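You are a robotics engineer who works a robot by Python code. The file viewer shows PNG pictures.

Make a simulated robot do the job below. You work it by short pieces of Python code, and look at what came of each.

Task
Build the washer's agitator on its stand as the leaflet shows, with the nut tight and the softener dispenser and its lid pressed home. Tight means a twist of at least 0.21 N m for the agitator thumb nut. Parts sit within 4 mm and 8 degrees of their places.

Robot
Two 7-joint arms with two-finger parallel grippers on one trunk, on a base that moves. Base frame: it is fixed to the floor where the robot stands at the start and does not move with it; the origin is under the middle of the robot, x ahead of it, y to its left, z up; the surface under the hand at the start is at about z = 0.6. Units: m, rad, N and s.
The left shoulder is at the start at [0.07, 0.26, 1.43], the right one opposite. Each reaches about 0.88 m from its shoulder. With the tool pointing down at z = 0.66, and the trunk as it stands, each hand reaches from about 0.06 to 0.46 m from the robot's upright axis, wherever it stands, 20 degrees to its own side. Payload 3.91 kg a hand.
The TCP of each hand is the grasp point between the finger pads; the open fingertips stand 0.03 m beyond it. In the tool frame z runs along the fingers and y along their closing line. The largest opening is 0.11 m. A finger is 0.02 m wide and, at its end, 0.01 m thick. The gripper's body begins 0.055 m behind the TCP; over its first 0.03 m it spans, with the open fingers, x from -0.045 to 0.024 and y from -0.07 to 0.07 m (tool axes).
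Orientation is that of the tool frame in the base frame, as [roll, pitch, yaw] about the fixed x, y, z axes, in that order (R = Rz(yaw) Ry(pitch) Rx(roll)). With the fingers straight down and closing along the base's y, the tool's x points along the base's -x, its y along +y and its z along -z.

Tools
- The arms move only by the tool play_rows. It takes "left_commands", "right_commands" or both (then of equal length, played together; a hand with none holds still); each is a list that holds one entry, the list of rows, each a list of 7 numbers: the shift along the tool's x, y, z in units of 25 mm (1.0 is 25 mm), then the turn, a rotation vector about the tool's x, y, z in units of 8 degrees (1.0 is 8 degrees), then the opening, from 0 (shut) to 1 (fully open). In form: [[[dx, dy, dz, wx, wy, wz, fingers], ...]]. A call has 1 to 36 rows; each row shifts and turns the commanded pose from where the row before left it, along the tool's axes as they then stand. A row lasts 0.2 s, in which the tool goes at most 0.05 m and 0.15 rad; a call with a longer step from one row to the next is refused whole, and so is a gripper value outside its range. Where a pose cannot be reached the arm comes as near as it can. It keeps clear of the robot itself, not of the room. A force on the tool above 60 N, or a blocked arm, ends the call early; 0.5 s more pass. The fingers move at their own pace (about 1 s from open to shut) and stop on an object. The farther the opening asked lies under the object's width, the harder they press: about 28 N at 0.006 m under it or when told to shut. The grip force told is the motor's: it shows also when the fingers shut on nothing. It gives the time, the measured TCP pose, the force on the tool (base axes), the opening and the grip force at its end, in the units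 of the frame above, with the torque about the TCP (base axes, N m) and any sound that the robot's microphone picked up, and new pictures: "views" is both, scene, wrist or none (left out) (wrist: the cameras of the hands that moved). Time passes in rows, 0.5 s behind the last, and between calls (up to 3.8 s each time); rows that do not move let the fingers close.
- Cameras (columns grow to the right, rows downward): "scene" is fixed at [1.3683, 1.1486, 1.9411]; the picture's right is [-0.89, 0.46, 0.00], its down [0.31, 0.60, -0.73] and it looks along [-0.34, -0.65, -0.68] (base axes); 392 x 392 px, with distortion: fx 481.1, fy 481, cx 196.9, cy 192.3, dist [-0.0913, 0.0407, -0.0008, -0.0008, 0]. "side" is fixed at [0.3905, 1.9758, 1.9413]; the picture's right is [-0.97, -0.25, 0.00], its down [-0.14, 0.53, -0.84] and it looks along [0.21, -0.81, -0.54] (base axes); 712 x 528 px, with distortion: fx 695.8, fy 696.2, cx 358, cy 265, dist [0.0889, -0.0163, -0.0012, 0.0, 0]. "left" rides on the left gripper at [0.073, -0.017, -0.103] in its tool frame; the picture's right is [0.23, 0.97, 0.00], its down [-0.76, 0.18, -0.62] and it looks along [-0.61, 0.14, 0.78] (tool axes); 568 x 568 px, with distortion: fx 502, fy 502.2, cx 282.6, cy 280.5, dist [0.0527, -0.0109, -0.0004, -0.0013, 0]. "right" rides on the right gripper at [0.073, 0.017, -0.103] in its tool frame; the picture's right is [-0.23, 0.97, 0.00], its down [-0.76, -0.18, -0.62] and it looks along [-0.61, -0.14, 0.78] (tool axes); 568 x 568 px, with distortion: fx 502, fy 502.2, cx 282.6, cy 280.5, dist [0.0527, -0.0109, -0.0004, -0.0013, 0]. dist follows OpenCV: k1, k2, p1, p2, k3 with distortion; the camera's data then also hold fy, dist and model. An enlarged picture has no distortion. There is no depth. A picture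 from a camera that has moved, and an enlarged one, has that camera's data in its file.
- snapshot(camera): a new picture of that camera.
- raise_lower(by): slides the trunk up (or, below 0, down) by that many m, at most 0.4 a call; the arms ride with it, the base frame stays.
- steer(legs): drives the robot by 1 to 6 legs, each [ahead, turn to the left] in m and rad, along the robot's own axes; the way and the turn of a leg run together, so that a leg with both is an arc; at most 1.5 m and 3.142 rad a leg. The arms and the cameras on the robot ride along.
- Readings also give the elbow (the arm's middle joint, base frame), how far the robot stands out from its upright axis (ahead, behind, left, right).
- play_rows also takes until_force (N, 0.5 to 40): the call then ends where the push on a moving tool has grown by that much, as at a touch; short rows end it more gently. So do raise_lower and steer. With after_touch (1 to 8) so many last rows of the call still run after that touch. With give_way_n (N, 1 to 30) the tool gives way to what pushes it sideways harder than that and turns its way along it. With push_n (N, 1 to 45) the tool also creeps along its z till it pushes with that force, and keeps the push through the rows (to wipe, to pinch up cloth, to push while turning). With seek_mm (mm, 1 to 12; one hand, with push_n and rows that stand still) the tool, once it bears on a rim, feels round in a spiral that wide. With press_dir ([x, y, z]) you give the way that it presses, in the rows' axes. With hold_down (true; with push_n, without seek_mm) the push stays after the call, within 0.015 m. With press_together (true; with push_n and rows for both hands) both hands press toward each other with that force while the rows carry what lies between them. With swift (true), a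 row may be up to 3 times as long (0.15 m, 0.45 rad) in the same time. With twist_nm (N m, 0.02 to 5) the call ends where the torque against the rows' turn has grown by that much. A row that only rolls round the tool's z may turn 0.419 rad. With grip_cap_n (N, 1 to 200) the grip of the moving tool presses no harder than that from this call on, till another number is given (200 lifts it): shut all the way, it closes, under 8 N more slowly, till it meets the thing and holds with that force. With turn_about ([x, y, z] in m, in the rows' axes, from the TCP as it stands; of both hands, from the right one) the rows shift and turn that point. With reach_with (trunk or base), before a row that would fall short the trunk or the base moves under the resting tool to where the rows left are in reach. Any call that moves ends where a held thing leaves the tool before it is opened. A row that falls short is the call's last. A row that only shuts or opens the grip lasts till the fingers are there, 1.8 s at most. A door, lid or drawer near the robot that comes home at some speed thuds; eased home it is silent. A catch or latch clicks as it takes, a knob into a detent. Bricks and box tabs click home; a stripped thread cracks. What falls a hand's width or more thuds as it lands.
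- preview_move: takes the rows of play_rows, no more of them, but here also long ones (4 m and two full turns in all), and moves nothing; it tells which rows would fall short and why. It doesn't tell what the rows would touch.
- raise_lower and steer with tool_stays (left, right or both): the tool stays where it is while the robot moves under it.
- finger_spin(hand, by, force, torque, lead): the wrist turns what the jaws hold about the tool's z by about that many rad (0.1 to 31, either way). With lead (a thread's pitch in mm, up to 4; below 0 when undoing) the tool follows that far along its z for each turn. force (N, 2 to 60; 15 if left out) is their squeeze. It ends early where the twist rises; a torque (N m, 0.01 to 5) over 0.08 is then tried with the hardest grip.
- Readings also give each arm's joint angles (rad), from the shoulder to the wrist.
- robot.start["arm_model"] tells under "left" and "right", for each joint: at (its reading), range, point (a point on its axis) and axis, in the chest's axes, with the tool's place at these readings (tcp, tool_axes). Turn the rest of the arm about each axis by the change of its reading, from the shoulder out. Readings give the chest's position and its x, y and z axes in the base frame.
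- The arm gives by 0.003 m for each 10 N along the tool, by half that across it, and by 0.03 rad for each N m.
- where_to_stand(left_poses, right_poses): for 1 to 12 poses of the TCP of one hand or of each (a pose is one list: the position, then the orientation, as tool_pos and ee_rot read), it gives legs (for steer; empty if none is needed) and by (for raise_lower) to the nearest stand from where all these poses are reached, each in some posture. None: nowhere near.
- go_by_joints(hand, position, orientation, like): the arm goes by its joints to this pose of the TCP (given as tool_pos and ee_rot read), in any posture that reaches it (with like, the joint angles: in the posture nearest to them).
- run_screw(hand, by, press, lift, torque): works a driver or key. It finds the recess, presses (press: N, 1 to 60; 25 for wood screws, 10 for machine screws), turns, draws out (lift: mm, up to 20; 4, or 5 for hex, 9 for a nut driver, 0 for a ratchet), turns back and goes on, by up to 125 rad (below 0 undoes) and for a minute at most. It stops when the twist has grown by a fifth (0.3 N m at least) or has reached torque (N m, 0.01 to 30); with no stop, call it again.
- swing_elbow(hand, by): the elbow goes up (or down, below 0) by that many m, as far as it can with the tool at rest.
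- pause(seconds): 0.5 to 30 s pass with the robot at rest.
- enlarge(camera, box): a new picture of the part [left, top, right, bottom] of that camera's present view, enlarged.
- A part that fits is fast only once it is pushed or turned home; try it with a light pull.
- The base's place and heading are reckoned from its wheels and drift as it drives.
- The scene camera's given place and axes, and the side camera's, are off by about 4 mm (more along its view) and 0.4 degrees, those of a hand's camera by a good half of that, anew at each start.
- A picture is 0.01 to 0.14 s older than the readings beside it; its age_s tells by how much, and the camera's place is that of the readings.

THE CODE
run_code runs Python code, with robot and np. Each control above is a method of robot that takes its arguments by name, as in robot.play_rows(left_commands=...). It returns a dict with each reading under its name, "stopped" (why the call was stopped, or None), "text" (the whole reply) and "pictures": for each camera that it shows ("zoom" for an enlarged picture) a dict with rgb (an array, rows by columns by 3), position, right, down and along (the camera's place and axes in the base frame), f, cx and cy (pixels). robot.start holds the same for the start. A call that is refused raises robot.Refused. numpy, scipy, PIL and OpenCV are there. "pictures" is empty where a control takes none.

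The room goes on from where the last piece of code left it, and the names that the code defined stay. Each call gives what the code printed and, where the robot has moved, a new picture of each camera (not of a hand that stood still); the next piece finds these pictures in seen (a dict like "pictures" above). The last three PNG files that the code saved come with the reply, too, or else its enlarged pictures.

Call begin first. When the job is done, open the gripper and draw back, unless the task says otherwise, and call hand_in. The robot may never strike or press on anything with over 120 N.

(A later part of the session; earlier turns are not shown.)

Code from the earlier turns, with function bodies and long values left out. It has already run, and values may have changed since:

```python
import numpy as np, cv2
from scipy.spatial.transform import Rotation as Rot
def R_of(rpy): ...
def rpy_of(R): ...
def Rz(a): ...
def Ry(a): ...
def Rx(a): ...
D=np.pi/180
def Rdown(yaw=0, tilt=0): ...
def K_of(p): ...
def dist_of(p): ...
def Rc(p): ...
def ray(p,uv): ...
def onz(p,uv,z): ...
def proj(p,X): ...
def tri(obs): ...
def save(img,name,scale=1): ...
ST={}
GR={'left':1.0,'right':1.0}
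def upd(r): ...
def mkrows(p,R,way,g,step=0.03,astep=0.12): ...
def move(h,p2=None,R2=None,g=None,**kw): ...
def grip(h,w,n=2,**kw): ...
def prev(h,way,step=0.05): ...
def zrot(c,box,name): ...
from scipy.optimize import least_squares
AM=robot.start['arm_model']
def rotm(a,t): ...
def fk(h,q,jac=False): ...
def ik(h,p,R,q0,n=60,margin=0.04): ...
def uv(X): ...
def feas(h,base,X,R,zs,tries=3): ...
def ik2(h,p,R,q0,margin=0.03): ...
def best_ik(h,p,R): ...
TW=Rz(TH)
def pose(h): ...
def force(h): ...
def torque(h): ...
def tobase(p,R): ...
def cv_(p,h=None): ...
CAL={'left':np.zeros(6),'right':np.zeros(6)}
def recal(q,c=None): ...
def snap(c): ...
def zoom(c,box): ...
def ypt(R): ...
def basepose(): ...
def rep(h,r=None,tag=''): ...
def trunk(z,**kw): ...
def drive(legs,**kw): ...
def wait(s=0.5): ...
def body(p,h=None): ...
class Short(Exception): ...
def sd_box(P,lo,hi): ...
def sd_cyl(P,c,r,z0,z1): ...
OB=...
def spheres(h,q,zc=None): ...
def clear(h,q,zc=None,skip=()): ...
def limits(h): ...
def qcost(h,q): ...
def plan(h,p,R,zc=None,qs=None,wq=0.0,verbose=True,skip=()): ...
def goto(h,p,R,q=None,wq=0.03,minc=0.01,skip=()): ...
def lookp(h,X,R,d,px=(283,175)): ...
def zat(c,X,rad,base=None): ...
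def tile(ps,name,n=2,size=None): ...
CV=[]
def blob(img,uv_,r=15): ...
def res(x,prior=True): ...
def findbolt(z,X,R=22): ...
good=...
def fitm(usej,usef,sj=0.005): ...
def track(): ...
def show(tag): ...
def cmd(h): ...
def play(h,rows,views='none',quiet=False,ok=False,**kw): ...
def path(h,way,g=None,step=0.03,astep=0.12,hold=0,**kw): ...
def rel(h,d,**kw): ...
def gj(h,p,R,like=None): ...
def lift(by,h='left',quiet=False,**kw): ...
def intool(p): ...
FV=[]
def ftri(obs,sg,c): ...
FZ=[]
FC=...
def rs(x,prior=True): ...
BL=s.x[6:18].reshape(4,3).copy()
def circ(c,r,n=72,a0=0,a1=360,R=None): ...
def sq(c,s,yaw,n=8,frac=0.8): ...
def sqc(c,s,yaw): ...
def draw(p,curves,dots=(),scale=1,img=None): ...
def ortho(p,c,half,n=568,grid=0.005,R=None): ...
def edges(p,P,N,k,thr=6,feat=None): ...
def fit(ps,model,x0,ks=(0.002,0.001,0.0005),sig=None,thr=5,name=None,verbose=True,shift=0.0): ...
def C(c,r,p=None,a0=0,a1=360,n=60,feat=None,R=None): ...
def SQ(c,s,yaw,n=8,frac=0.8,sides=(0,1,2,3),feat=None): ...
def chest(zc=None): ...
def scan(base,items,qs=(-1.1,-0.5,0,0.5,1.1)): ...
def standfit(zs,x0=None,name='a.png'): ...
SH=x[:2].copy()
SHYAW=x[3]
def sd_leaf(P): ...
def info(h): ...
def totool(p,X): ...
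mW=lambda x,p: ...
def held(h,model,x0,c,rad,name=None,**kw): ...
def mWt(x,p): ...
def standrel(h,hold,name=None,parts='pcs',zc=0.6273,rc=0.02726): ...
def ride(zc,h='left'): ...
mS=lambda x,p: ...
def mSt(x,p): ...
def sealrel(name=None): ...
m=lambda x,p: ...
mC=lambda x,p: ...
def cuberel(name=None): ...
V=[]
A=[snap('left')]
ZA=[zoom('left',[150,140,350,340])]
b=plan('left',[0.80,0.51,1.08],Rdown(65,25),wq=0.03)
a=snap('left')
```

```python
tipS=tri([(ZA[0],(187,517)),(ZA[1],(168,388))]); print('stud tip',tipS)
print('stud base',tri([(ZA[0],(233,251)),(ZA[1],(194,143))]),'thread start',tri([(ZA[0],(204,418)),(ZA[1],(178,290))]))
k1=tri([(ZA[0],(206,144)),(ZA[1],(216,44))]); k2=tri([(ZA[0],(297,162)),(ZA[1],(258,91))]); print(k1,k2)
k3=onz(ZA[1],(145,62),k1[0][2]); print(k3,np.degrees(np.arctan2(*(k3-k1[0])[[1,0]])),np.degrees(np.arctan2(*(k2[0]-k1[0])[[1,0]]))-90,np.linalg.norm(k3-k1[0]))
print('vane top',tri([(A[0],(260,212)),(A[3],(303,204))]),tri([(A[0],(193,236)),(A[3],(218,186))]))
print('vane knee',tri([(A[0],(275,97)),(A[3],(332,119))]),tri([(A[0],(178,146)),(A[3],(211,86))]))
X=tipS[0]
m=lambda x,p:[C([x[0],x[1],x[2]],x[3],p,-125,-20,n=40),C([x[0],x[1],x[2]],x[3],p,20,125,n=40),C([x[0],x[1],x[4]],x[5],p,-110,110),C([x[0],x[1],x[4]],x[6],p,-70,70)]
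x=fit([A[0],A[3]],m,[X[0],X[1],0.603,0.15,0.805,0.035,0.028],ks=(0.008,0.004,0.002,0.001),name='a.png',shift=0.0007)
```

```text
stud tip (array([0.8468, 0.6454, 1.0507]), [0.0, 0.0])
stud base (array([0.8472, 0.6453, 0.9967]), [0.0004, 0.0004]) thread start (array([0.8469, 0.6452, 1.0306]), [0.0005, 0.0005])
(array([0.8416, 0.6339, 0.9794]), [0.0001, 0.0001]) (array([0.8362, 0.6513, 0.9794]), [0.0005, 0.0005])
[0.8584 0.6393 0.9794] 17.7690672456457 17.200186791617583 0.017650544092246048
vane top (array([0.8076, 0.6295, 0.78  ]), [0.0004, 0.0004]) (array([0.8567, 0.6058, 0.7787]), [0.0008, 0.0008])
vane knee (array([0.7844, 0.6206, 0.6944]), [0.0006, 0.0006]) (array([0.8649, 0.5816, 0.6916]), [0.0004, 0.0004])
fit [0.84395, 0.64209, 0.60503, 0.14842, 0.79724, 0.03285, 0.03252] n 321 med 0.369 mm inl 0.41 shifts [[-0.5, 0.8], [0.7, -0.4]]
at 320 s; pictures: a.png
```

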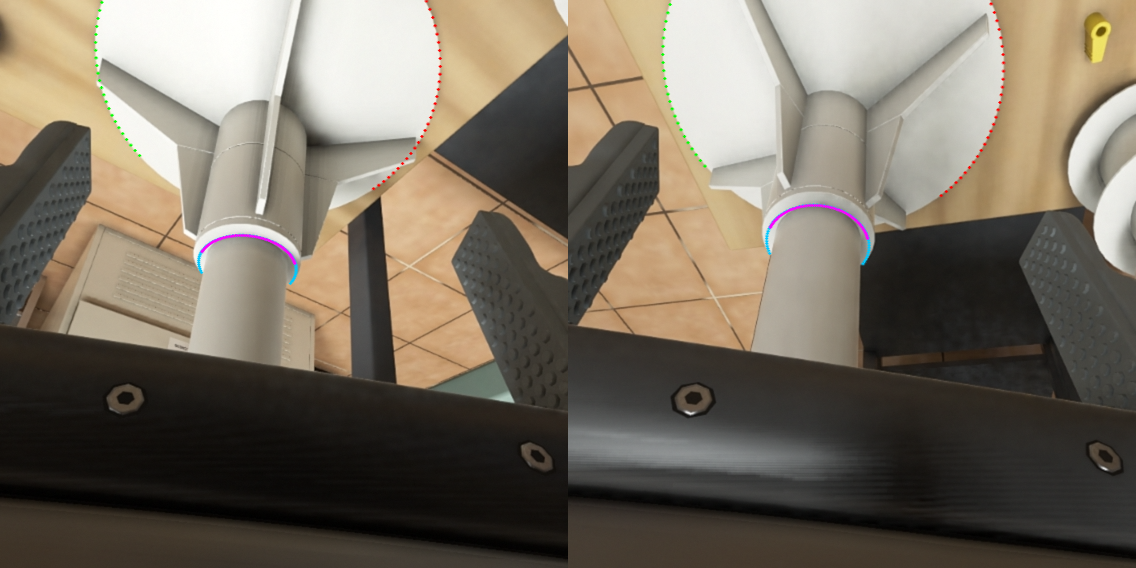

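```python
AG=np.array([0.8468,0.6453])
def sil(c,r,z0,z1,p,n=12,ax=None):
    """the two outline edges of an upright cylinder"""
    d=p['position'][:2]-np.array(c[:2]); L=np.linalg.norm(d); o=np.arctan2(d[1],d[0]); out=[]
    P=[];N=[]
    for s in(-1,1):
        a=o+s*np.arccos(r/L); nn=np.array([np.cos(a),np.sin(a),0])
        for zz in np.linspace(z0,z1,n):
            q=np.array([c[0],c[1],zz])+r*nn
            if ax is not None: q[:2]+=np.array(ax)*(zz-c[2])
            P.append(q); N.append(nn)
    return (np.array(P),(np.array(N),np.tile([0,0,1.],(len(N),1))))
print(tri([(A[0],(243,226)),(A[0],(243,226))]) if False else '')
m=lambda x,p:[C([x[0],x[1],x[2]],x[3],p,-125,-20,n=40),C([x[0],x[1],x[2]],x[3],p,20,125,n=40),C([x[0],x[1],x[4]],x[5],p,-110,110),C([x[0],x[1],x[4]],x[6],p,-70,70),sil(x,x[6],0.82,0.86,p)]
x=fit([A[0],A[3]],m,[*AG,0.602,0.15,0.79,0.037,0.029],ks=(0.003,0.002,0.001),shift=0.0007)
ims=[]
for p in (A[0],A[3]):
    L=[np.array([[*(AG+Rz((17.5+90*k)*D)[:2,0]*r),0.6+zz] for r,zz in [(0.042,0.18),(0.055,0.135),(0.067,0.093),(0.10,0.068),(0.14,0.04)]]) for k in range(4)]
    ims.append(draw(p,[mm[0] for mm in m(x,p)]+[np.vstack(L)],scale=1.4))
tile(ims,'a.png')
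for p,uvs in ((A[0],[(100,82),(414,160)]),(A[3],[(420,33),(143,186),(335,230)])):
    for u in uvs:
        X=onz(p,u,0.638); print(np.round(X,4),np.degrees(np.arctan2(*(X[:2]-AG)[[1,0]]))%90,np.linalg.norm(X[:2]-AG))
```

```text
fit [0.84358, 0.64196, 0.60429, 0.14869, 0.79062, 0.0367, 0.0273] n 388 med 0.164 mm inl 0.77 shifts [[0.3, -0.2], [1.0, 0.2]]
[0.8874 0.5133 0.638 ] 17.0923387190317 0.13807852679554528
[0.7998 0.7742 0.638 ] 20.02090733633628 0.13717187712646306
[0.7133 0.5966 0.638 ] 20.029819971080713 0.14207144076625045
[0.9744 0.6868 0.638 ] 18.016416492683035 0.13419860412128215
[0.8001 0.7746 0.638 ] 19.855783483109462 0.13745751677238707
at 320 s; pictures: a.png
```

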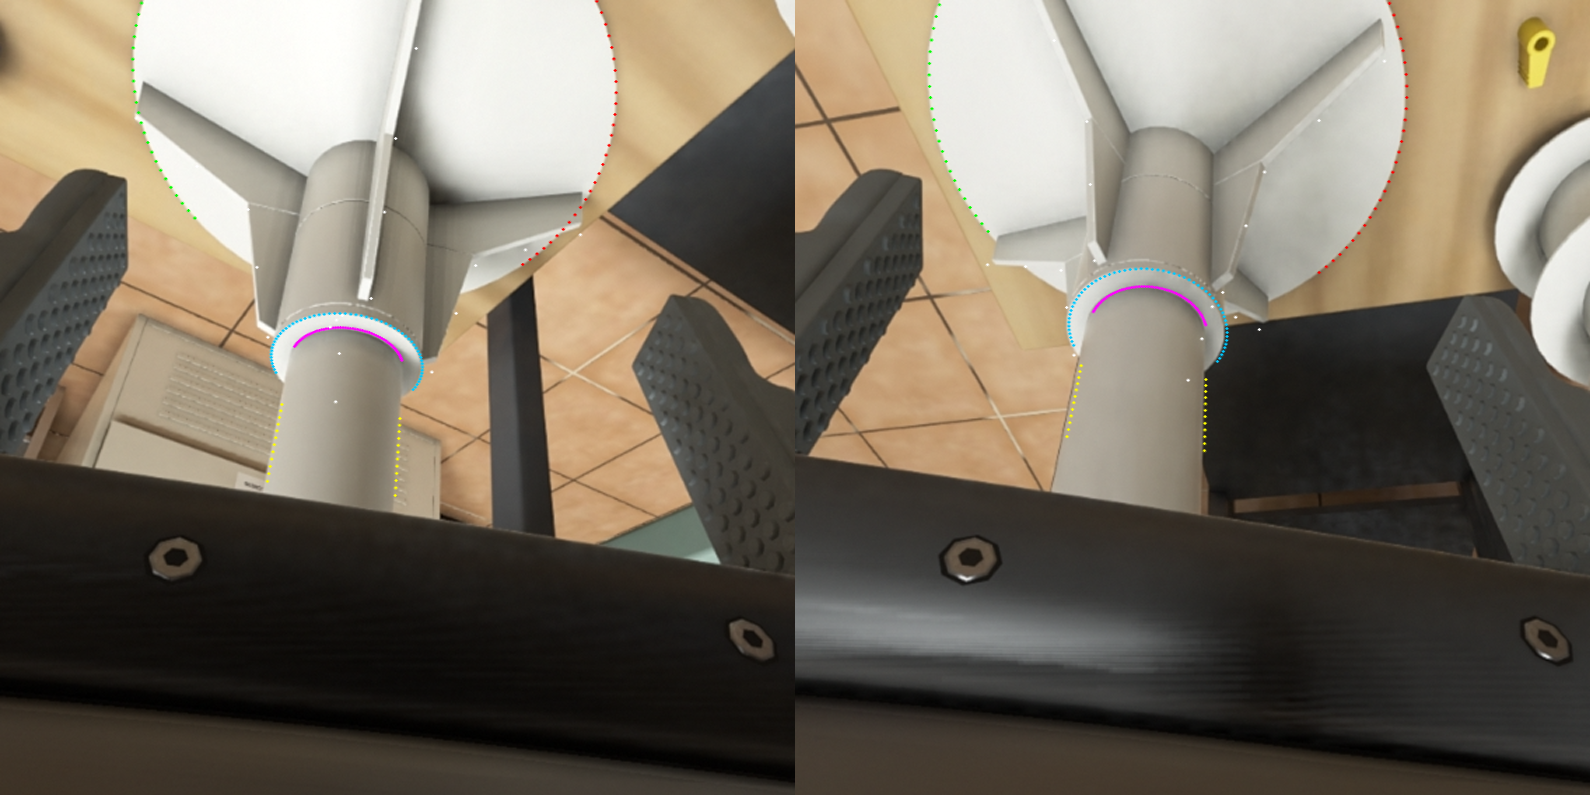

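```python
AG=np.array([0.8445,0.643])
OB.update({'agi':('c',AG,0.03,0.6,0.98),'agis':('c',AG,0.012,0.6,1.055),'agi2':('c',AG,0.15,0.6,0.66),'agi3':('c',AG,0.06,0.6,0.79)})
a=A[3]; print('green edge',[onz(A[2],u,0.87) for u in [(176,222),(450,200)]])
sk=('agi','agis','agi3')
for y in (-20,0,20):
    for t in (65,):
        it=[('pick','left',[*AG,0.86],Rdown(y,t),(1.3,1.42),sk),('up','left',[*AG,1.005],Rdown(y,t),(1.42,),sk),('over','left',[*SH,1.005],Rdown(y-20,t),(1.42,),sk),('place','left',[*SH,0.89],Rdown(y-20,t),(1.42,),sk)]
        print(y,t); scan(basepose(),it)
```

```text
green edge [array([0.9964, 0.7862, 0.87  ]), array([0.7376, 0.7756, 0.87  ])]
-20 65
base [  0.1204   0.422  -51.0834]
  pick       1.30:0.07/-0.5  1.42:0.02/-0.0
  up         1.42:0.07/-0.5
  over       1.42:0.28/+0.5
  place      1.42:0.08/+0.2
0 65
base [  0.1204   0.422  -51.0834]
  pick       1.30:0.04/+0.0  1.42:0.03/+0.0
  up         1.42:0.04/+0.0
  over       1.42:0.41/+0.7
  place      1.42:0.17/+0.7
20 65
base [  0.1204   0.422  -51.0834]
  pick       1.30:0.09/+0.6  1.42:0.07/+0.5
  up         1.42:0.09/+0.5
  over       1.42:0.77/+1.1
  place      1.42:0.43/+1.1
at 320 s; pictures: none, as the robot has not moved
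```

```python
OB['green']=('b',[0.42,0.795,0.8],[1.0,2,0.92]); OB['greenleg']=('b',[0.42,0.81,0.2],[1.0,2,0.9])
Rg=Rdown(-20,72); ZG=0.845
pg=np.array([*AG,ZG])-0.008*Rg[:,2]
pre=pg-0.11*Rg[:,2]
move('left',[0.74,0.50,0.98],Rdown(30,15)); info('left')
b=plan('left',pre+[-0.02,-0.03,0.05],Rg); 
goto('left',pre+[-0.02,-0.03,0.05],Rg,q=b[1],minc=0.04); info('left')
move('left',pre,Rg); info('left'); wait()
a=snap('left')
m=lambda x,p:[sil([x[0],x[1],0.9],x[2],0.86,0.95,p,n=25)]
x=fit([a],m,[*AG,0.0275],sig=[0.004,0.004,0.0002],ks=(0.005,0.002,0.001),name='a.png')
```

```text
left t 321.9 p [0.7383 0.4986 0.9807] ypt [30.  15.  -0.1] F [-0.6  0.8 -0.2] T [-0.02 -0.03  0.02] w 0.1101 gf 0.1 zc 1.4272 stop None
   q [1.405, 1.269, -2.161, 1.977, -1.009, -0.553, -2.635] (0.125, 'agis', 14)
plan left zc None cost 0.10 [-0.65  0.05  0.85  1.67 -0.3   0.12  0.4 ] (0.049, 'auger', 18)
 left t 327.4 p [0.7189 0.6515 0.9312] ypt [-20.2  72.    0.3] F [ 0.6  0.2 -0.8] T [ 0.02 -0.04 -0.02] w 0.1101 gf 0.1 zc 1.4274 stop None
   q [-0.656, 0.054, 0.838, 1.674, -0.284, 0.127, 0.41] (0.05, 'auger', 18)
 left t 328.4 p [0.7406 0.6809 0.8815] ypt [-20.3  72.2   0.2] F [-0.1 -0.1 -0.2] T [-0.02  0.02  0.  ] w 0.1101 gf 0.1 zc 1.4269 stop None
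   q [-0.588, 0.152, 0.822, 1.379, -0.286, 0.305, 0.375] (-0.003, 'green', 8)
fit [0.84535, 0.64414, 0.02747] n 46 med 0.162 mm inl 0.89
at 329 s; pictures: scene, left, side, a.png
```

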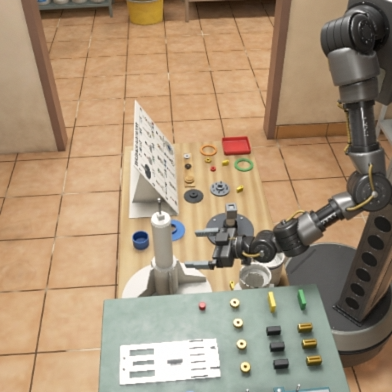

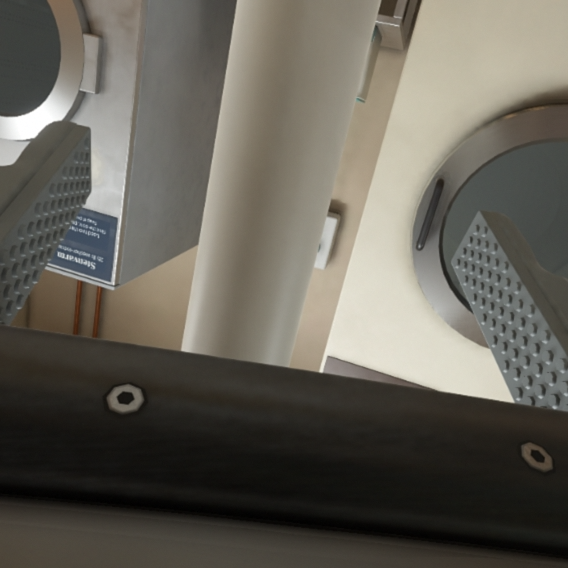

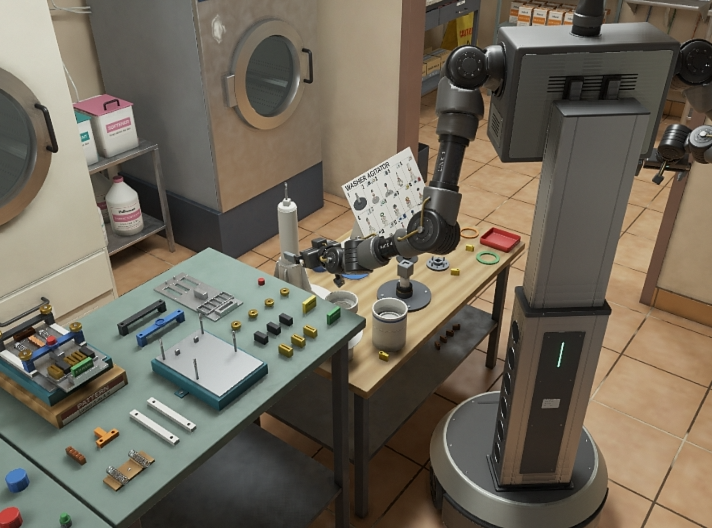

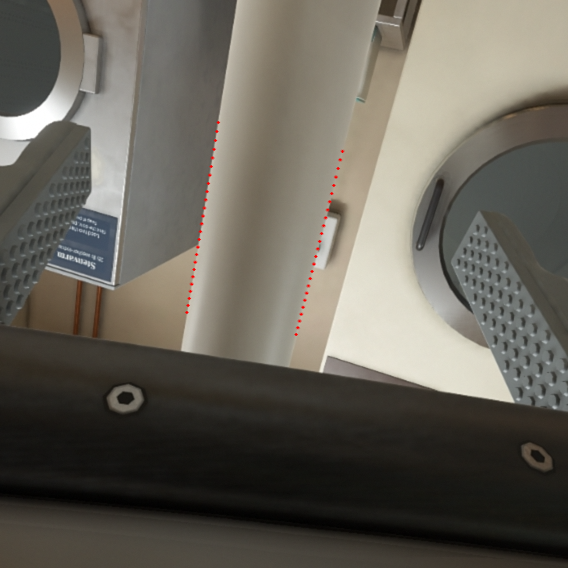

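```python
open('lib12.py','w').write('''
def simrows(h,rows,skip=()):
    p,R=cmd(h); c,A=chest(); q=np.array(ST[h+'_joint angles']); best=(9,'',0); rg=np.array(AM[h]['range'])
    for w in rows:
        p=p+R@np.array(w[:3])*0.025; R=R@Rot.from_rotvec(np.array(w[3:6])*8*D).as_matrix()
        for it in range(3):
            pp,RR,_,J=fk(h,q,True); e=np.r_[A.T@(p-c)-pp,0.3*Rot.from_matrix(A.T@R@RR.T).as_rotvec()]; J[3:]*=0.3
            q=q+J.T@np.linalg.solve(J@J.T+1e-4*np.eye(6),e)
        best=min(best,clear(h,q,skip=skip))
    return best,q
def path(h,way,g=None,step=0.03,astep=0.12,hold=0,skip=(),minc=0.008,**kw):
    p,R=cmd(h)
    g=GR[h] if g is None else g
    rows=mkrows(p,R,way,g,step,astep)
    cl,q=simrows(h,rows,tuple(skip)+tuple(SKIP))
    if cl[0]<minc: raise Short('model clearance %s'%(cl,))
    rows+=[[0,0,0,0,0,0,rows[-1][6]]]*hold
    return play(h,rows,**kw)
SKIP=[]
''')
exec(open('lib12.py').read())
AG=x[:2].copy()
z1=zat('side',[0.65,0.68,0.82],0.16); z2=zat('scene',[0.65,0.68,0.82],0.2)
FS0=zat('side',[*SH,0.66],0.11); FC0=zat('scene',[*SH,0.66],0.12)
tile([z1,z2,FS0,FC0],'a.png',size=568)
```

```text
at 329 s; pictures: a.png
```

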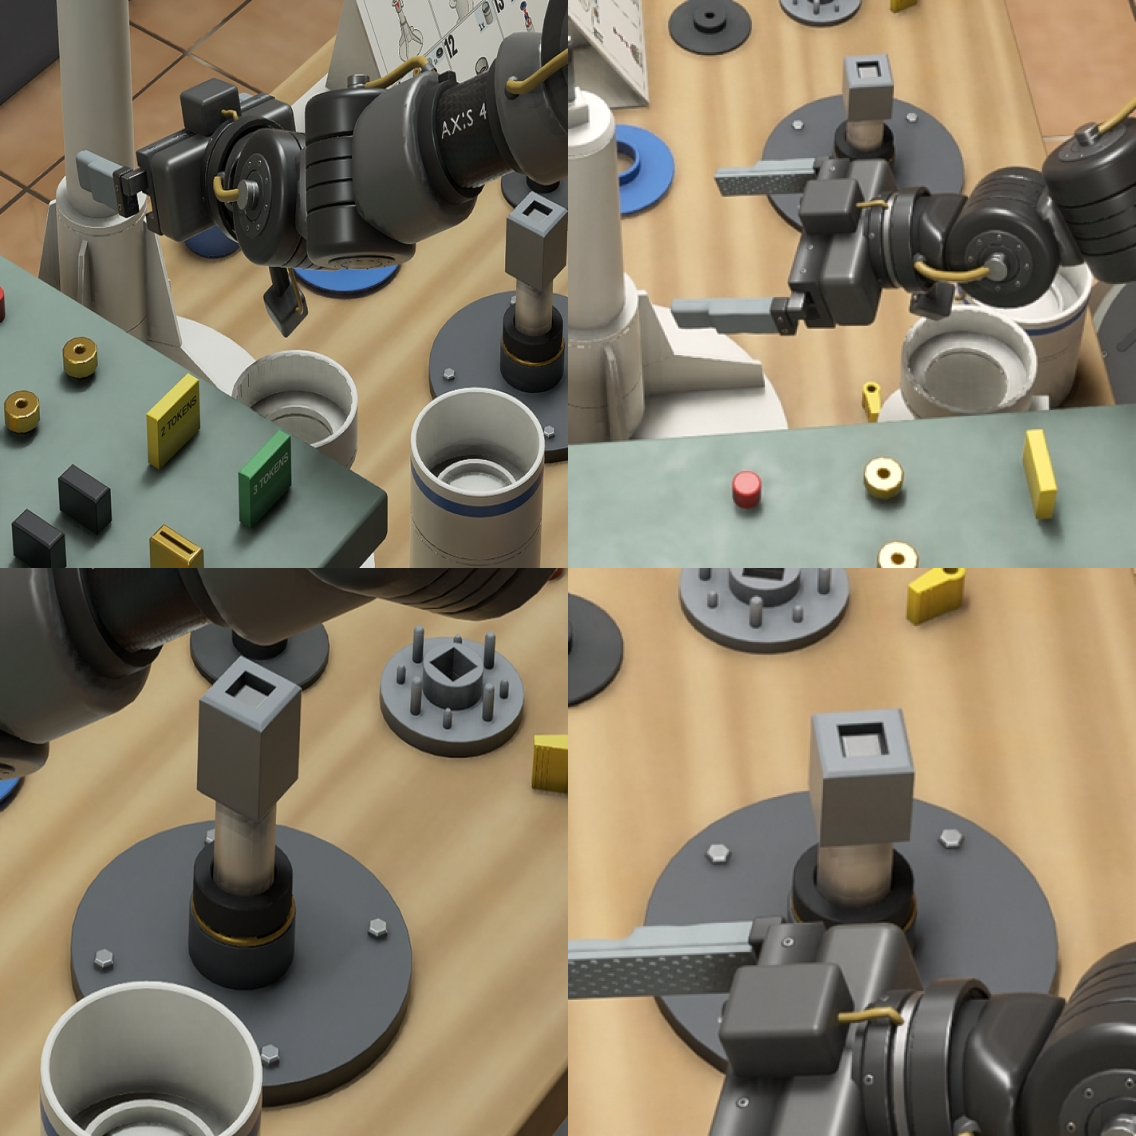

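```python
FOFF={}
for n,z,u in (('side',FS0,(251*712/568,(686-568)*526/568)),('scene',FC0,(861-568,739-568))):
    u=np.array(u)*(1 if n=='side' else z['rgb'].shape[0]/568)
    X=onz(z,u,0.727); x=fit([z],mC,[*X,-1],sig=[1,1,1e-5,3],ks=(0.002,0.001)); FOFF[n]=x[:2]-SH; print(n,FOFF[n],x[3])
OB['green']=('b',[0.42,0.80,0.8],[1.0,2,0.87]); OB['tok']=('b',[0.42,0.87,0.8],[1.0,2,0.93])
pg=np.array([*AG,ZG])-0.008*Rg[:,2]
SKIP[:]=['agi','agis','agi3','auger']
move('left',pg-0.04*Rg[:,2],Rg,step=0.015); info('left')
r=move('left',pg,Rg,step=0.005,until_force=4); wait(); assert not r['stopped']
a=snap('left')
m=lambda x,p:[sil([x[0],x[1],0.9],0.0275,0.80,0.83,p,n=20)]
x=fit([a],m,AG,sig=[0.004,0.004],ks=(0.003,0.002,0.001),name='a.png'); print(totool(a,[*x,ZG]))
```

```text
fit [0.61722, 0.37716, 0.727, 0.57506] n 59 med 0.088 mm inl 0.88
side [0.0221 0.0032] 0.5750578557207018
fit [0.59332, 0.37361, 0.727, 0.71687] n 64 med 0.104 mm inl 0.89
scene [-0.0018 -0.0003] 0.7168666050895967
 left t 330.5 p [0.8024 0.6599 0.8576] ypt [-20.3  72.1   0.3] F [ 0.   0.2 -0.7] T [-0.02 -0.01  0.  ] w 0.1101 gf 0.1 zc 1.4275 stop None
   q [-0.436, 0.265, 0.773, 1.175, -0.269, 0.314, 0.347] (0.026, 'auger', 18)
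 left t 332.5 p [0.8369 0.6466 0.8465] ypt [-20.2  72.1   0.1] F [0.1 0.  0.8] T [ 0.06 -0.01  0.01] w 0.1101 gf 0.0 zc 1.4272 stop None
fit [0.84563, 0.6439] n 40 med 0.012 mm inl 1.00
[-0.0013  0.0002  0.0097]
at 333 s; pictures: scene, left, side, a.png
```

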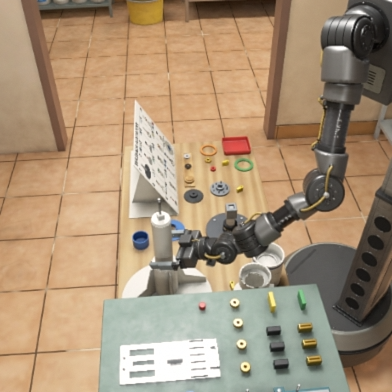

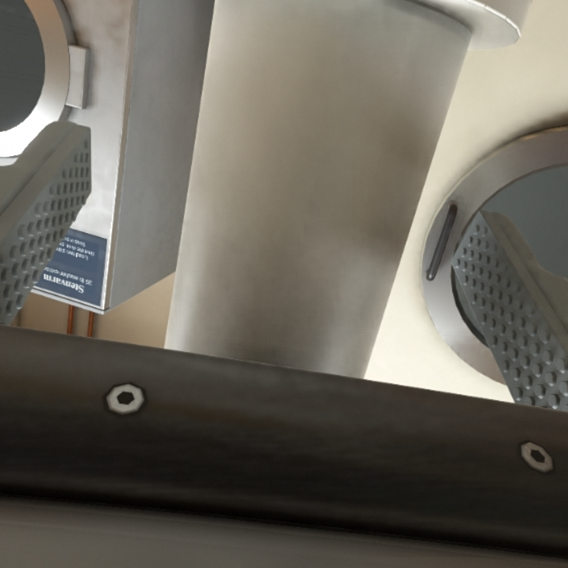

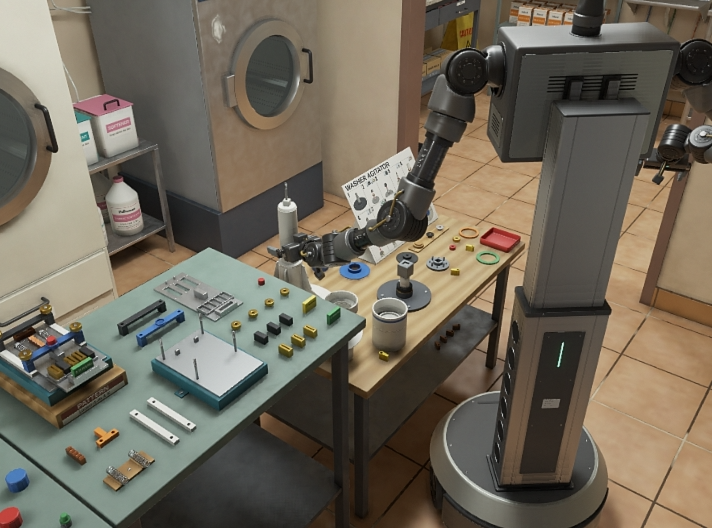

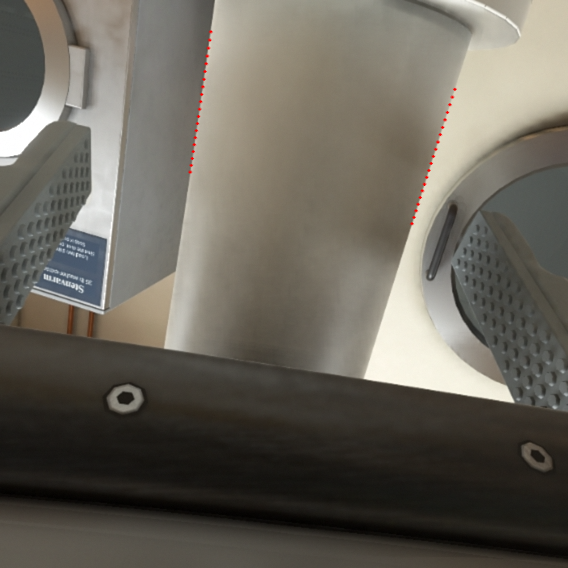

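```python
def colaxis(a,x0,z0):
    m=lambda x,p:[sil([x[0],x[1],z0],0.0275,z0-0.045,z0+0.02,p,n=40,ax=x[2:4])]
    x=fit([a],m,[*x0,0,0],sig=[0.004,0.004,0.03,0.03],ks=(0.002,0.001,0.0005),verbose=False)
    o=totool(a,[x[0],x[1],z0]); ax=a['tR'].T@np.array([x[2],x[3],1]); print('axis',x,'tool',o,ax/np.linalg.norm(ax)); return x,o,ax/np.linalg.norm(ax)
x0,o0,ax0=colaxis(a,x,ZG); T0=(a['tp'],a['tR'])
grip('left',0.04,4); a1=snap('left'); colaxis(a1,x,ZG)
rel('left',[0,0,0.02],step=0.005); r=wait(1.0); rep('left',r)
a2=snap('left'); colaxis(a2,x,ZG+0.02); tile([a1,a2],'a.png')
```

```text
axis [0.8458 0.6439 0.0039 0.0017] tool [-0.0014  0.0003  0.0098] [-0.9524  0.0037 -0.3048]
 left t 334.6 p [0.8385 0.6474 0.8487] ypt [-20.2  72.1   0.3] F [ 0.9 -1.3  1.8] T [ 0.19 -0.03  0.37] w 0.0551 gf 28.5 zc 1.4272 stop None
   > left_mean force: [0.07, 0.19, 0.68]
   > right_mean force: [0.0, 0.06, -0.04]
axis [0.8443 0.6423 0.0001 0.0004] tool [ 0.0013 -0.0028  0.008 ] [-0.9515  0.0018 -0.3077]
 left t 336.6 p [0.8395 0.6471 0.8669] ypt [-19.9  71.9  -0. ] F [-0.1  0.6 -7.7] T [0.03 0.08 0.02] w 0.0551 gf 28.1 zc 1.4279 stop None
 left t 337.6 p [0.8396 0.6471 0.8669] ypt [-20.   71.9   0.1] F [-0.1 -0.8 -6.9] T [ 0.02  0.07 -0.02] w 0.0551 gf 28.3 zc 1.4279 stop None
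   > left_mean force: [-0.07, -0.01, -7.36]
   > right_mean force: [-0.16, -0.19, 0.02]
axis [ 0.8471  0.6425 -0.0007  0.0009] tool [-0.0009 -0.0018  0.0088] [-0.9502  0.0011 -0.3115]
at 338 s; pictures: scene, left, side, a.png
```

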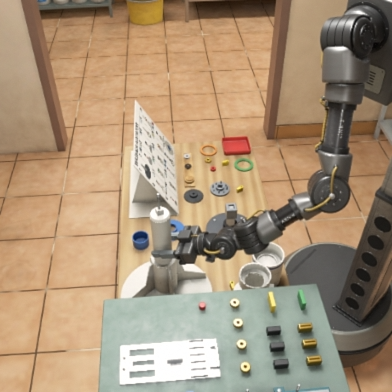

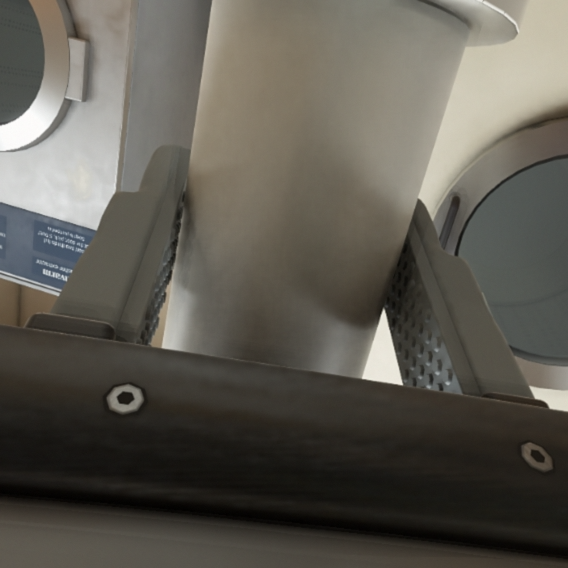

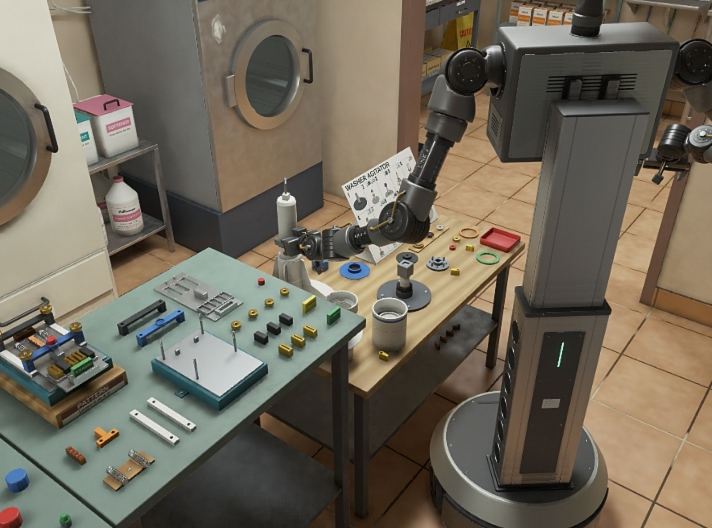

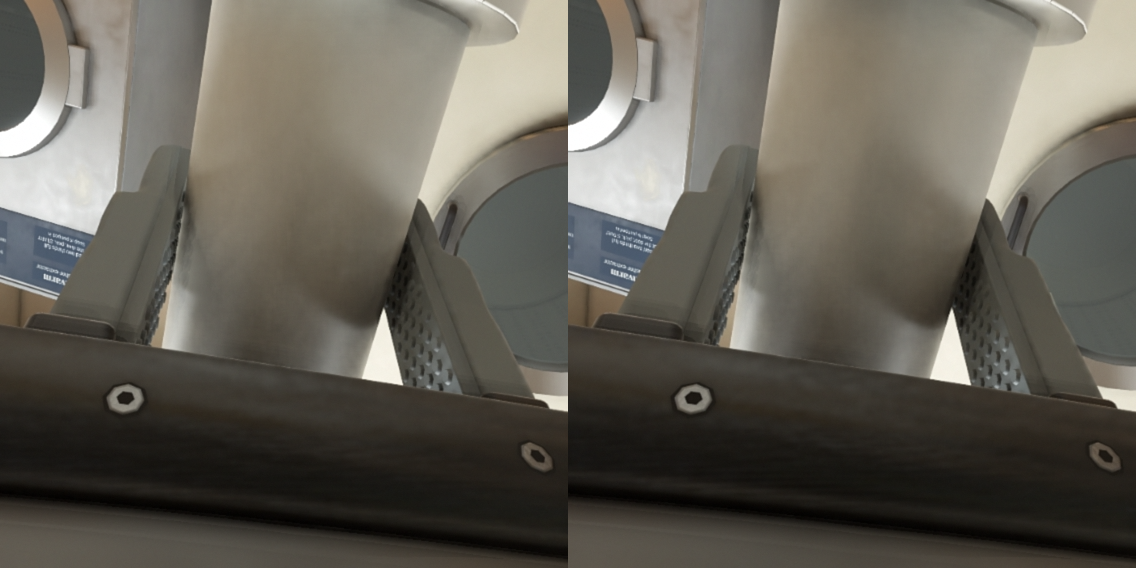

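```python
r=robot.snapshot(camera='left'); print(r['text'][:300], list(r.keys())[:6])
allp=[z for a_,z in CV]+A+ZA+FV+FZ
MP=np.array([p['tR'].T@(p['nom']['position']-p['tp']) for p in allp]); MR=Rot.from_matrix([p['tR'].T@Rc(p['nom']) for p in allp])
print(MP.mean(0),MP.std(0),np.median(MP,0)); Rm=MR.mean(); print(Rm.as_matrix().T,(Rm.inv()*MR).as_rotvec().std(0))
for p in (a,a1,a2): print(p['tR'].T@(p['nom']['position']-p['tp']))
```

```text
taken ['stopped', 'text', 'taken', 'pictures']
[ 0.0729 -0.017  -0.1037] [0.0009 0.0009 0.0008] [ 0.0729 -0.0169 -0.1036]
[[ 0.2267  0.974  -0.0005]
 [-0.7618  0.177  -0.6232]
 [-0.6069  0.1416  0.7821]] [0.0013 0.0011 0.0015]
[ 0.0732 -0.0161 -0.1008]
[ 0.0736 -0.0181 -0.1032]
[ 0.0709 -0.0171 -0.1025]
at 338 s; pictures: none, as the robot has not moved
```

```python
open('lib13.py','w').write('''
def _o(M):
    U,S,Vt=np.linalg.svd(M); return U@Vt
CAMP={'left':np.array([0.0729,-0.017,-0.1035]),'right':np.array([0.0729,0.017,-0.1035])}
CAMR={'left':_o(np.array([[0.2268,0.974,0],[-0.7619,0.1773,-0.623],[-0.6068,0.1413,0.7822]]).T),'right':_o(np.array([[-0.2268,0.974,0],[-0.7619,-0.1773,-0.623],[-0.6068,-0.1413,0.7822]]).T)}
def fixtp(q):
    h=q['hand']; q['tR']=Rc(q['nom'])@CAMR[h].T; q['tp']=q['nom']['position']-q['tR']@CAMP[h]; return recal(q)
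def cv_(p,h=None):
    q=dict(p)
    for k in('position','right','down','along'): q[k]=TW.T@np.array(p[k],float)
    if h in('left','right'):
        q['hand']=h; q['nom']={k:q[k] for k in('position','right','down','along')}
        q['q']=list(ST[h+'_joint angles']); q['w']=ST[h+'_grip_width']
        fixtp(q)
    return q
''')
exec(open('lib13.py').read())
for p in allp+[a,a1,a2]: fixtp(p)
def rs(x,prior=True):
    c=x[:6]; out=[]
    for z,k,u in good:
        recal(z,c); X=x[6:18].reshape(4,3)[k]
        out+=list((proj(z,X)-u)*np.linalg.norm(X-z['position'])/z['f']*1000/1.3)
    fo=[]
    for z,sy,sx,u in FC:
        recal(z,c); t=intool(z); X=np.array([sx*x[18],sy*(z['w']/2+x[19]),x[20]])
        fo+=list((proj(t,X)-u)*0.15/z['f']*1000)
    if not prior: return np.array(out)*1.3,np.array(fo)
    return np.r_[out,np.array(fo)/0.1,c[:3]/0.003,c[3:]/0.005,(x[20]-0.0297)/0.0005]
old=CAL['left'].copy()
s=least_squares(rs,np.r_[CAL['left'],BL.ravel(),0.01,0.0005,0.03],x_scale=0.001)
e1,e2=rs(s.x,False); print(old,'\n',s.x[:6],s.x[18:],s.x[6:18].reshape(4,3).mean(0),np.sqrt((e1**2).mean()),np.round(e2,2))
CAL['left']=s.x[:6].copy()
for p in allp+[a,a1,a2]: recal(p)
for p,zz in ((a,ZG),(a1,ZG),(a2,ZG+0.02)): xx,oA,axA=colaxis(p,AG,zz)
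print(a['tp'],a1['tp'],a2['tp'])
```

```text
[-0.0027 -0.0029  0.0042 -0.0052  0.0032  0.0003] 
 [-0.0018 -0.0013  0.0033 -0.0017  0.0017  0.0025] [0.0097 0.0006 0.0293] [0.5954 0.3784 0.6133] 0.8027717066060895 [ 0.02  0.01 -0.06 -0.01  0.08 -0.09 -0.03 -0.02  0.    0.05  0.02 -0.01 -0.02  0.03]
axis [0.8451 0.6453 0.0022 0.0011] tool [-0.0015  0.0001  0.006 ] [-0.9516  0.0011 -0.3072]
axis [ 0.8437  0.6437 -0.0023  0.0001] tool [ 0.0007 -0.0005  0.0065] [-0.9502 -0.0001 -0.3115]
axis [ 0.8466  0.6438 -0.0003  0.0001] tool [ 0.0014 -0.0005  0.0068] [-0.9504  0.0001 -0.311 ]
[0.8393 0.6473 0.8455] [0.8382 0.6462 0.8477] [0.841  0.6463 0.8684]
at 338 s; pictures: none, as the robot has not moved
```

```python
for k in('agi','agis','agi2','agi3'): OB.pop(k)
SKIP[:]=[]
HA=oA.copy()
Rp=Rdown(-39.6,71.9)
path('left',[(np.array([AG[0]-0.005,AG[1]-0.025,0.90])-Rg@HA,Rg),(np.array([AG[0]-0.02,AG[1]-0.04,1.0])-Rg@HA,Rg)],step=0.012,skip=['auger']); info('left')
path('left',[(np.array([*SH,1.0])-Rp@HA,Rp)],step=0.015); r=wait(1.0); rep('left',r); info('left')
a=snap('left'); xx,o,ax=colaxis(a,SH,1.0)
z1=zat('side',[*SH,0.80],0.2); z2=zat('scene',[*SH,0.80],0.2)
```

```text
left t 340.6 p [0.8207 0.6066 1.0048] ypt [-20.1  71.8   0.1] F [ 0.3  0.8 -7.6] T [-0.01  0.07  0.  ] w 0.0551 gf 27.9 zc 1.4253 stop None
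   q [-0.517, 0.223, 0.859, 1.792, -0.33, -0.192, 0.525] (0.146, 'greenleg', 7)
 left t 345.6 p [0.5904 0.3788 1.0035] ypt [-39.9  71.8   0.3] F [-0.9 -0.  -7.3] T [ 0.05  0.03 -0.02] w 0.0551 gf 27.9 zc 1.4268 stop None
 left t 346.6 p [0.5905 0.3787 1.0036] ypt [-39.9  71.8   0.3] F [-1.1 -0.6 -7.4] T [ 0.07  0.03 -0.01] w 0.0551 gf 28.0 zc 1.4268 stop None
   > left_mean force: [0.2, 0.37, -7.32]
   > right_mean force: [-0.3, -0.14, -0.05]
   q [-0.672, -0.164, 0.316, 2.192, -0.168, -0.243, 0.063] (0.235, 'disp', 18)
axis [ 0.5957  0.3737 -0.0187  0.0022] tool [ 0.0017 -0.0004  0.0069] [-0.9451 -0.0086 -0.3268]
at 347 s; pictures: scene, left, side, 531_zoom.png, 533_zoom.png
```

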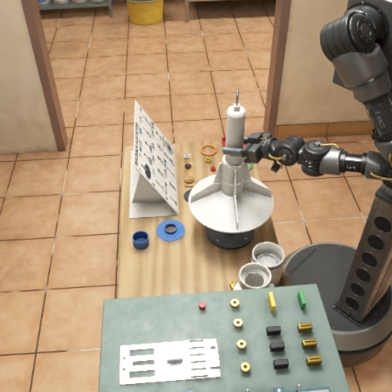

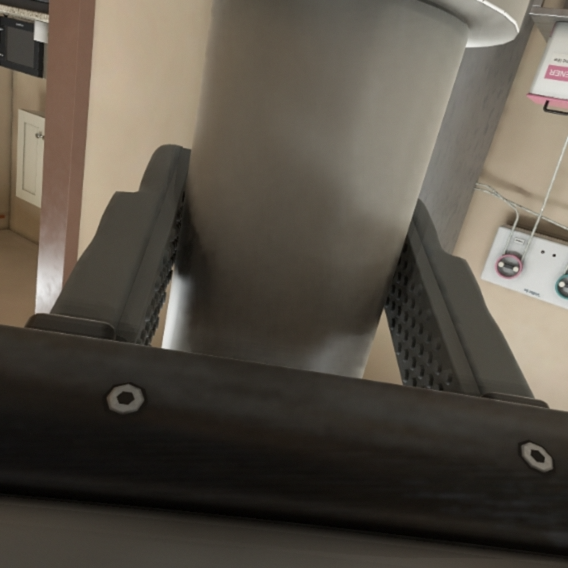

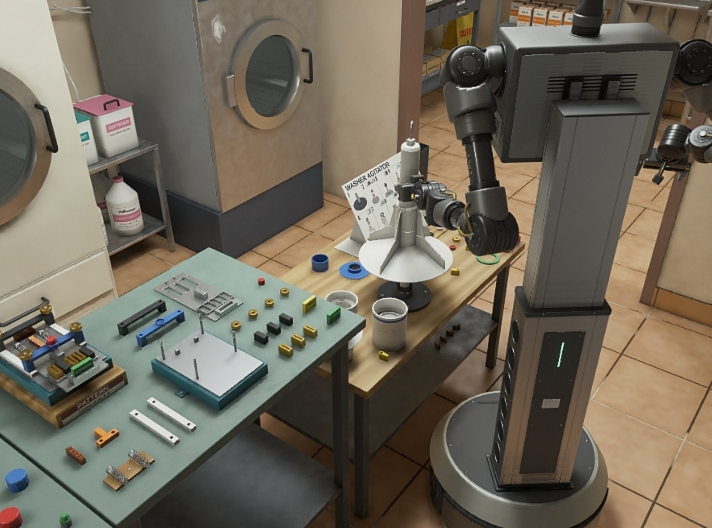

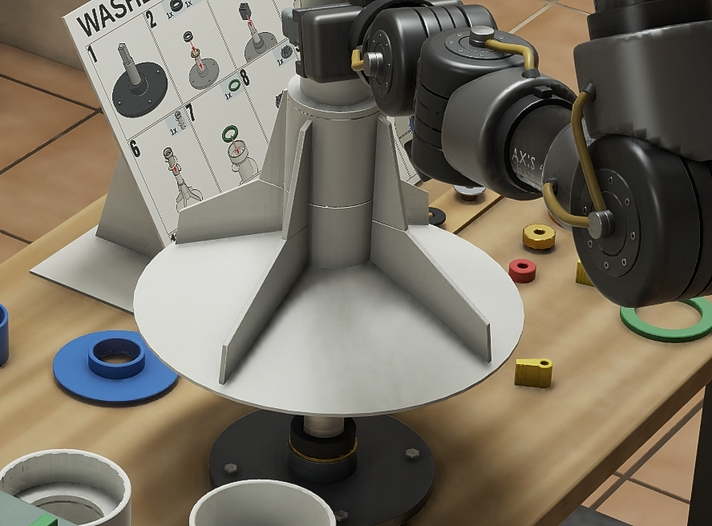

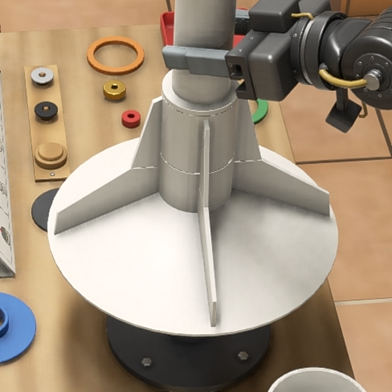

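```python
def fixed(n,X,rad):
    """zoom of a fixed camera, moved into my frame at the stand (turned by 1.7 deg)"""
    z=zat(n,np.array(X)+[*FOFF[n],0],rad); Q=Rz(-1.72*D); o=np.array([*(SH+FOFF[n]),0])
    z['position']=Q@(z['position']-o)+[*SH,0]
    for k in('right','down','along'): z[k]=Q@z[k]
    return z
def skirt(zs,name='a.png'):
    Z=[fixed('side',[*SH,zs+0.03],0.16),fixed('scene',[*SH,zs+0.02],0.17)]
    m=lambda x,p:[C(x[:3],0.1487,p,-130,130,n=90)]
    ims=[]
    for z in Z: x=fit([z],m,[*SH,zs+0.002],sig=[1,1,1e-5],ks=(0.006,0.003,0.0015)); print('  off',np.round((x[:2]-SH)*1000,1)); ims.append(fit.ims[0])
    x=fit(Z,m,[*SH,zs+0.002],ks=(0.006,0.003,0.0015)); print('  both',np.round((x[:2]-SH)*1000,1),x[2])
    save(np.hstack([ims[0],cv2.resize(ims[1],(526,526))]),name); return x,Z
zs=pose('left')[0][2]+(pose('left')[1]@HA)[2]-0.2455; print(zs)
x,Z=skirt(zs)
```

```text
0.7546405895590407
fit [0.59477, 0.37585, 0.75664] n 89 med 0.493 mm inl 0.40
  off [-0.3  1.9]
fit [0.59893, 0.37927, 0.75664] n 79 med 0.324 mm inl 0.47
  off [3.8 5.3]
fit [0.59624, 0.37748, 0.757] n 150 med 0.715 mm inl 0.15
  both [1.1 3.5] 0.7569985213831343
at 347 s; pictures: a.png
```

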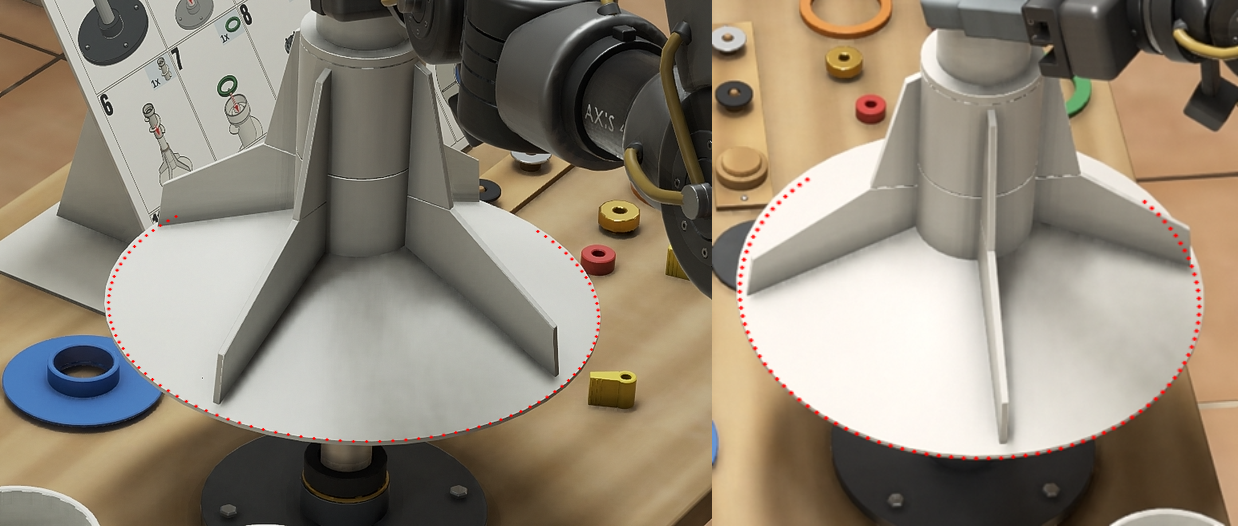

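```python
dark=lambda im:-im[...,2]
def skirt(zs,name='a.png',yaw=-1.07):
    Z=[fixed('side',[*SH,zs+0.03],0.16),fixed('scene',[*SH,zs+0.02],0.17)]
    ims=[];O=[]
    for z in Z:
        m=lambda x,p:[C([x[0],x[1],zs+0.004],x[2],p,70,135,n=30,feat=dark),C([x[0],x[1],zs+0.004],x[2],p,-135,-70,n=30,feat=dark),C([x[0],x[1],zs+0.001],x[2],p,-60,60,n=40,feat=dark)]
        x=fit([z],m,[*SH,0.15],ks=(0.005,0.003,0.0015)); e=x[:2]-SH; d=(np.array([*SH,0])-z['position'])[:2]; d/=np.linalg.norm(d); l=np.array([-d[1],d[0]])
        print('  off',np.round(e*1000,1),'lateral',round(e@l*1000,2),'along',round(e@d*1000,2)); O.append((l,e@l))
        L=[np.array([[*(x[:2]+Rz((yaw+90*k)*D)[:2,0]*r),zs+zz] for r,zz in [(0.04,0.18),(0.0635,0.094),(0.138,0.04),(0.138,0.025),(0.138,0.01)]]) for k in range(4)]
        ims.append(draw(z,[np.vstack(L)],img=fit.ims[0]))
    e=np.linalg.solve([o[0] for o in O],[o[1] for o in O]); print('  from laterals',np.round(e*1000,1))
    save(np.hstack([ims[0],cv2.resize(ims[1],(526,526))]),name,1.3); return e,Z
e,Z=skirt(zs)
```

```text
fit [0.59665, 0.37434, 0.1497] n 95 med 0.238 mm inl 0.53
  off [1.6 0.4] lateral 1.53 along 0.47
fit [0.59778, 0.375, 0.15132] n 97 med 0.223 mm inl 0.72
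  off [2.7 1.1] lateral 2.4 along -1.58
  from laterals [ 2.3 -0.8]
at 347 s; pictures: a.png
```

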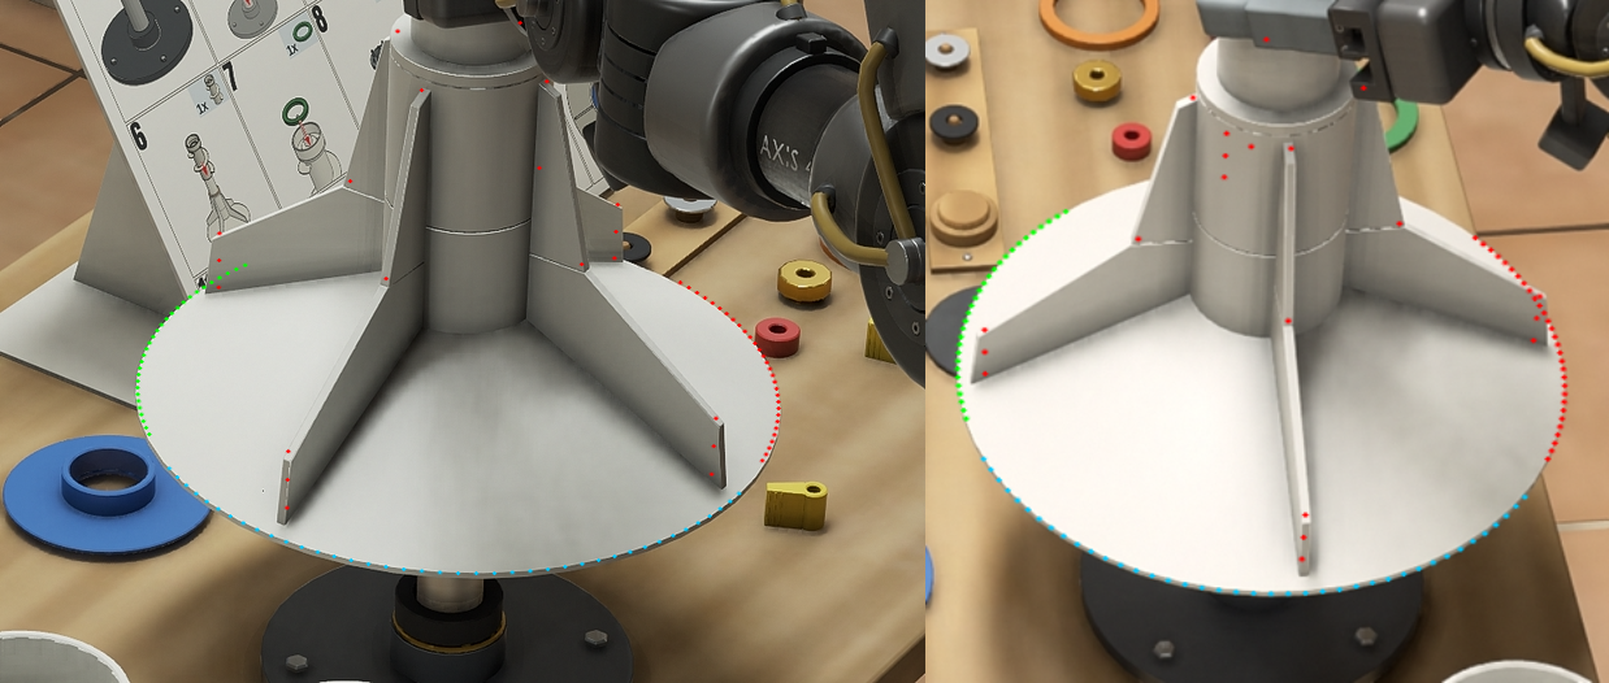

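```python
def zskirt(): return pose('left')[0][2]+(pose('left')[1]@HA)[2]-0.2455
rel('left',[-0.0018,0,-0.015],step=0.005)
r=rel('left',[0,0,0.70-zskirt()],step=0.005,until_force=5); wait(1.0); print(zskirt()); info('left')
e,Z=skirt(zskirt())
```

```text
left t 347.7 p [0.5902 0.3783 0.9883] ypt [-39.7  71.9   0.1] F [-1.2 -0.7 -6.7] T [ 0.06  0.06 -0.01] w 0.0551 gf 27.6 zc 1.4268 stop None
 left t 349.7 p [0.5896 0.3788 0.9503] ypt [-40.   72.    0.4] F [ 0.1  0.  -7.5] T [0.05 0.08 0.03] w 0.0551 gf 28.4 zc 1.4268 stop None
0.7015466197371245
   q [-0.639, -0.161, 0.311, 2.004, -0.155, -0.091, 0.026] (0.187, 'disp', 18)
fit [0.59465, 0.37584, 0.14966] n 95 med 0.375 mm inl 0.42
  off [-0.5  1.9] lateral 0.59 along -1.85
fit [0.59628, 0.37647, 0.15129] n 97 med 0.205 mm inl 0.85
  off [1.2 2.5] lateral 0.64 along -2.71
  from laterals [0.7 0. ]
at 351 s; pictures: scene, left, side, a.png
```

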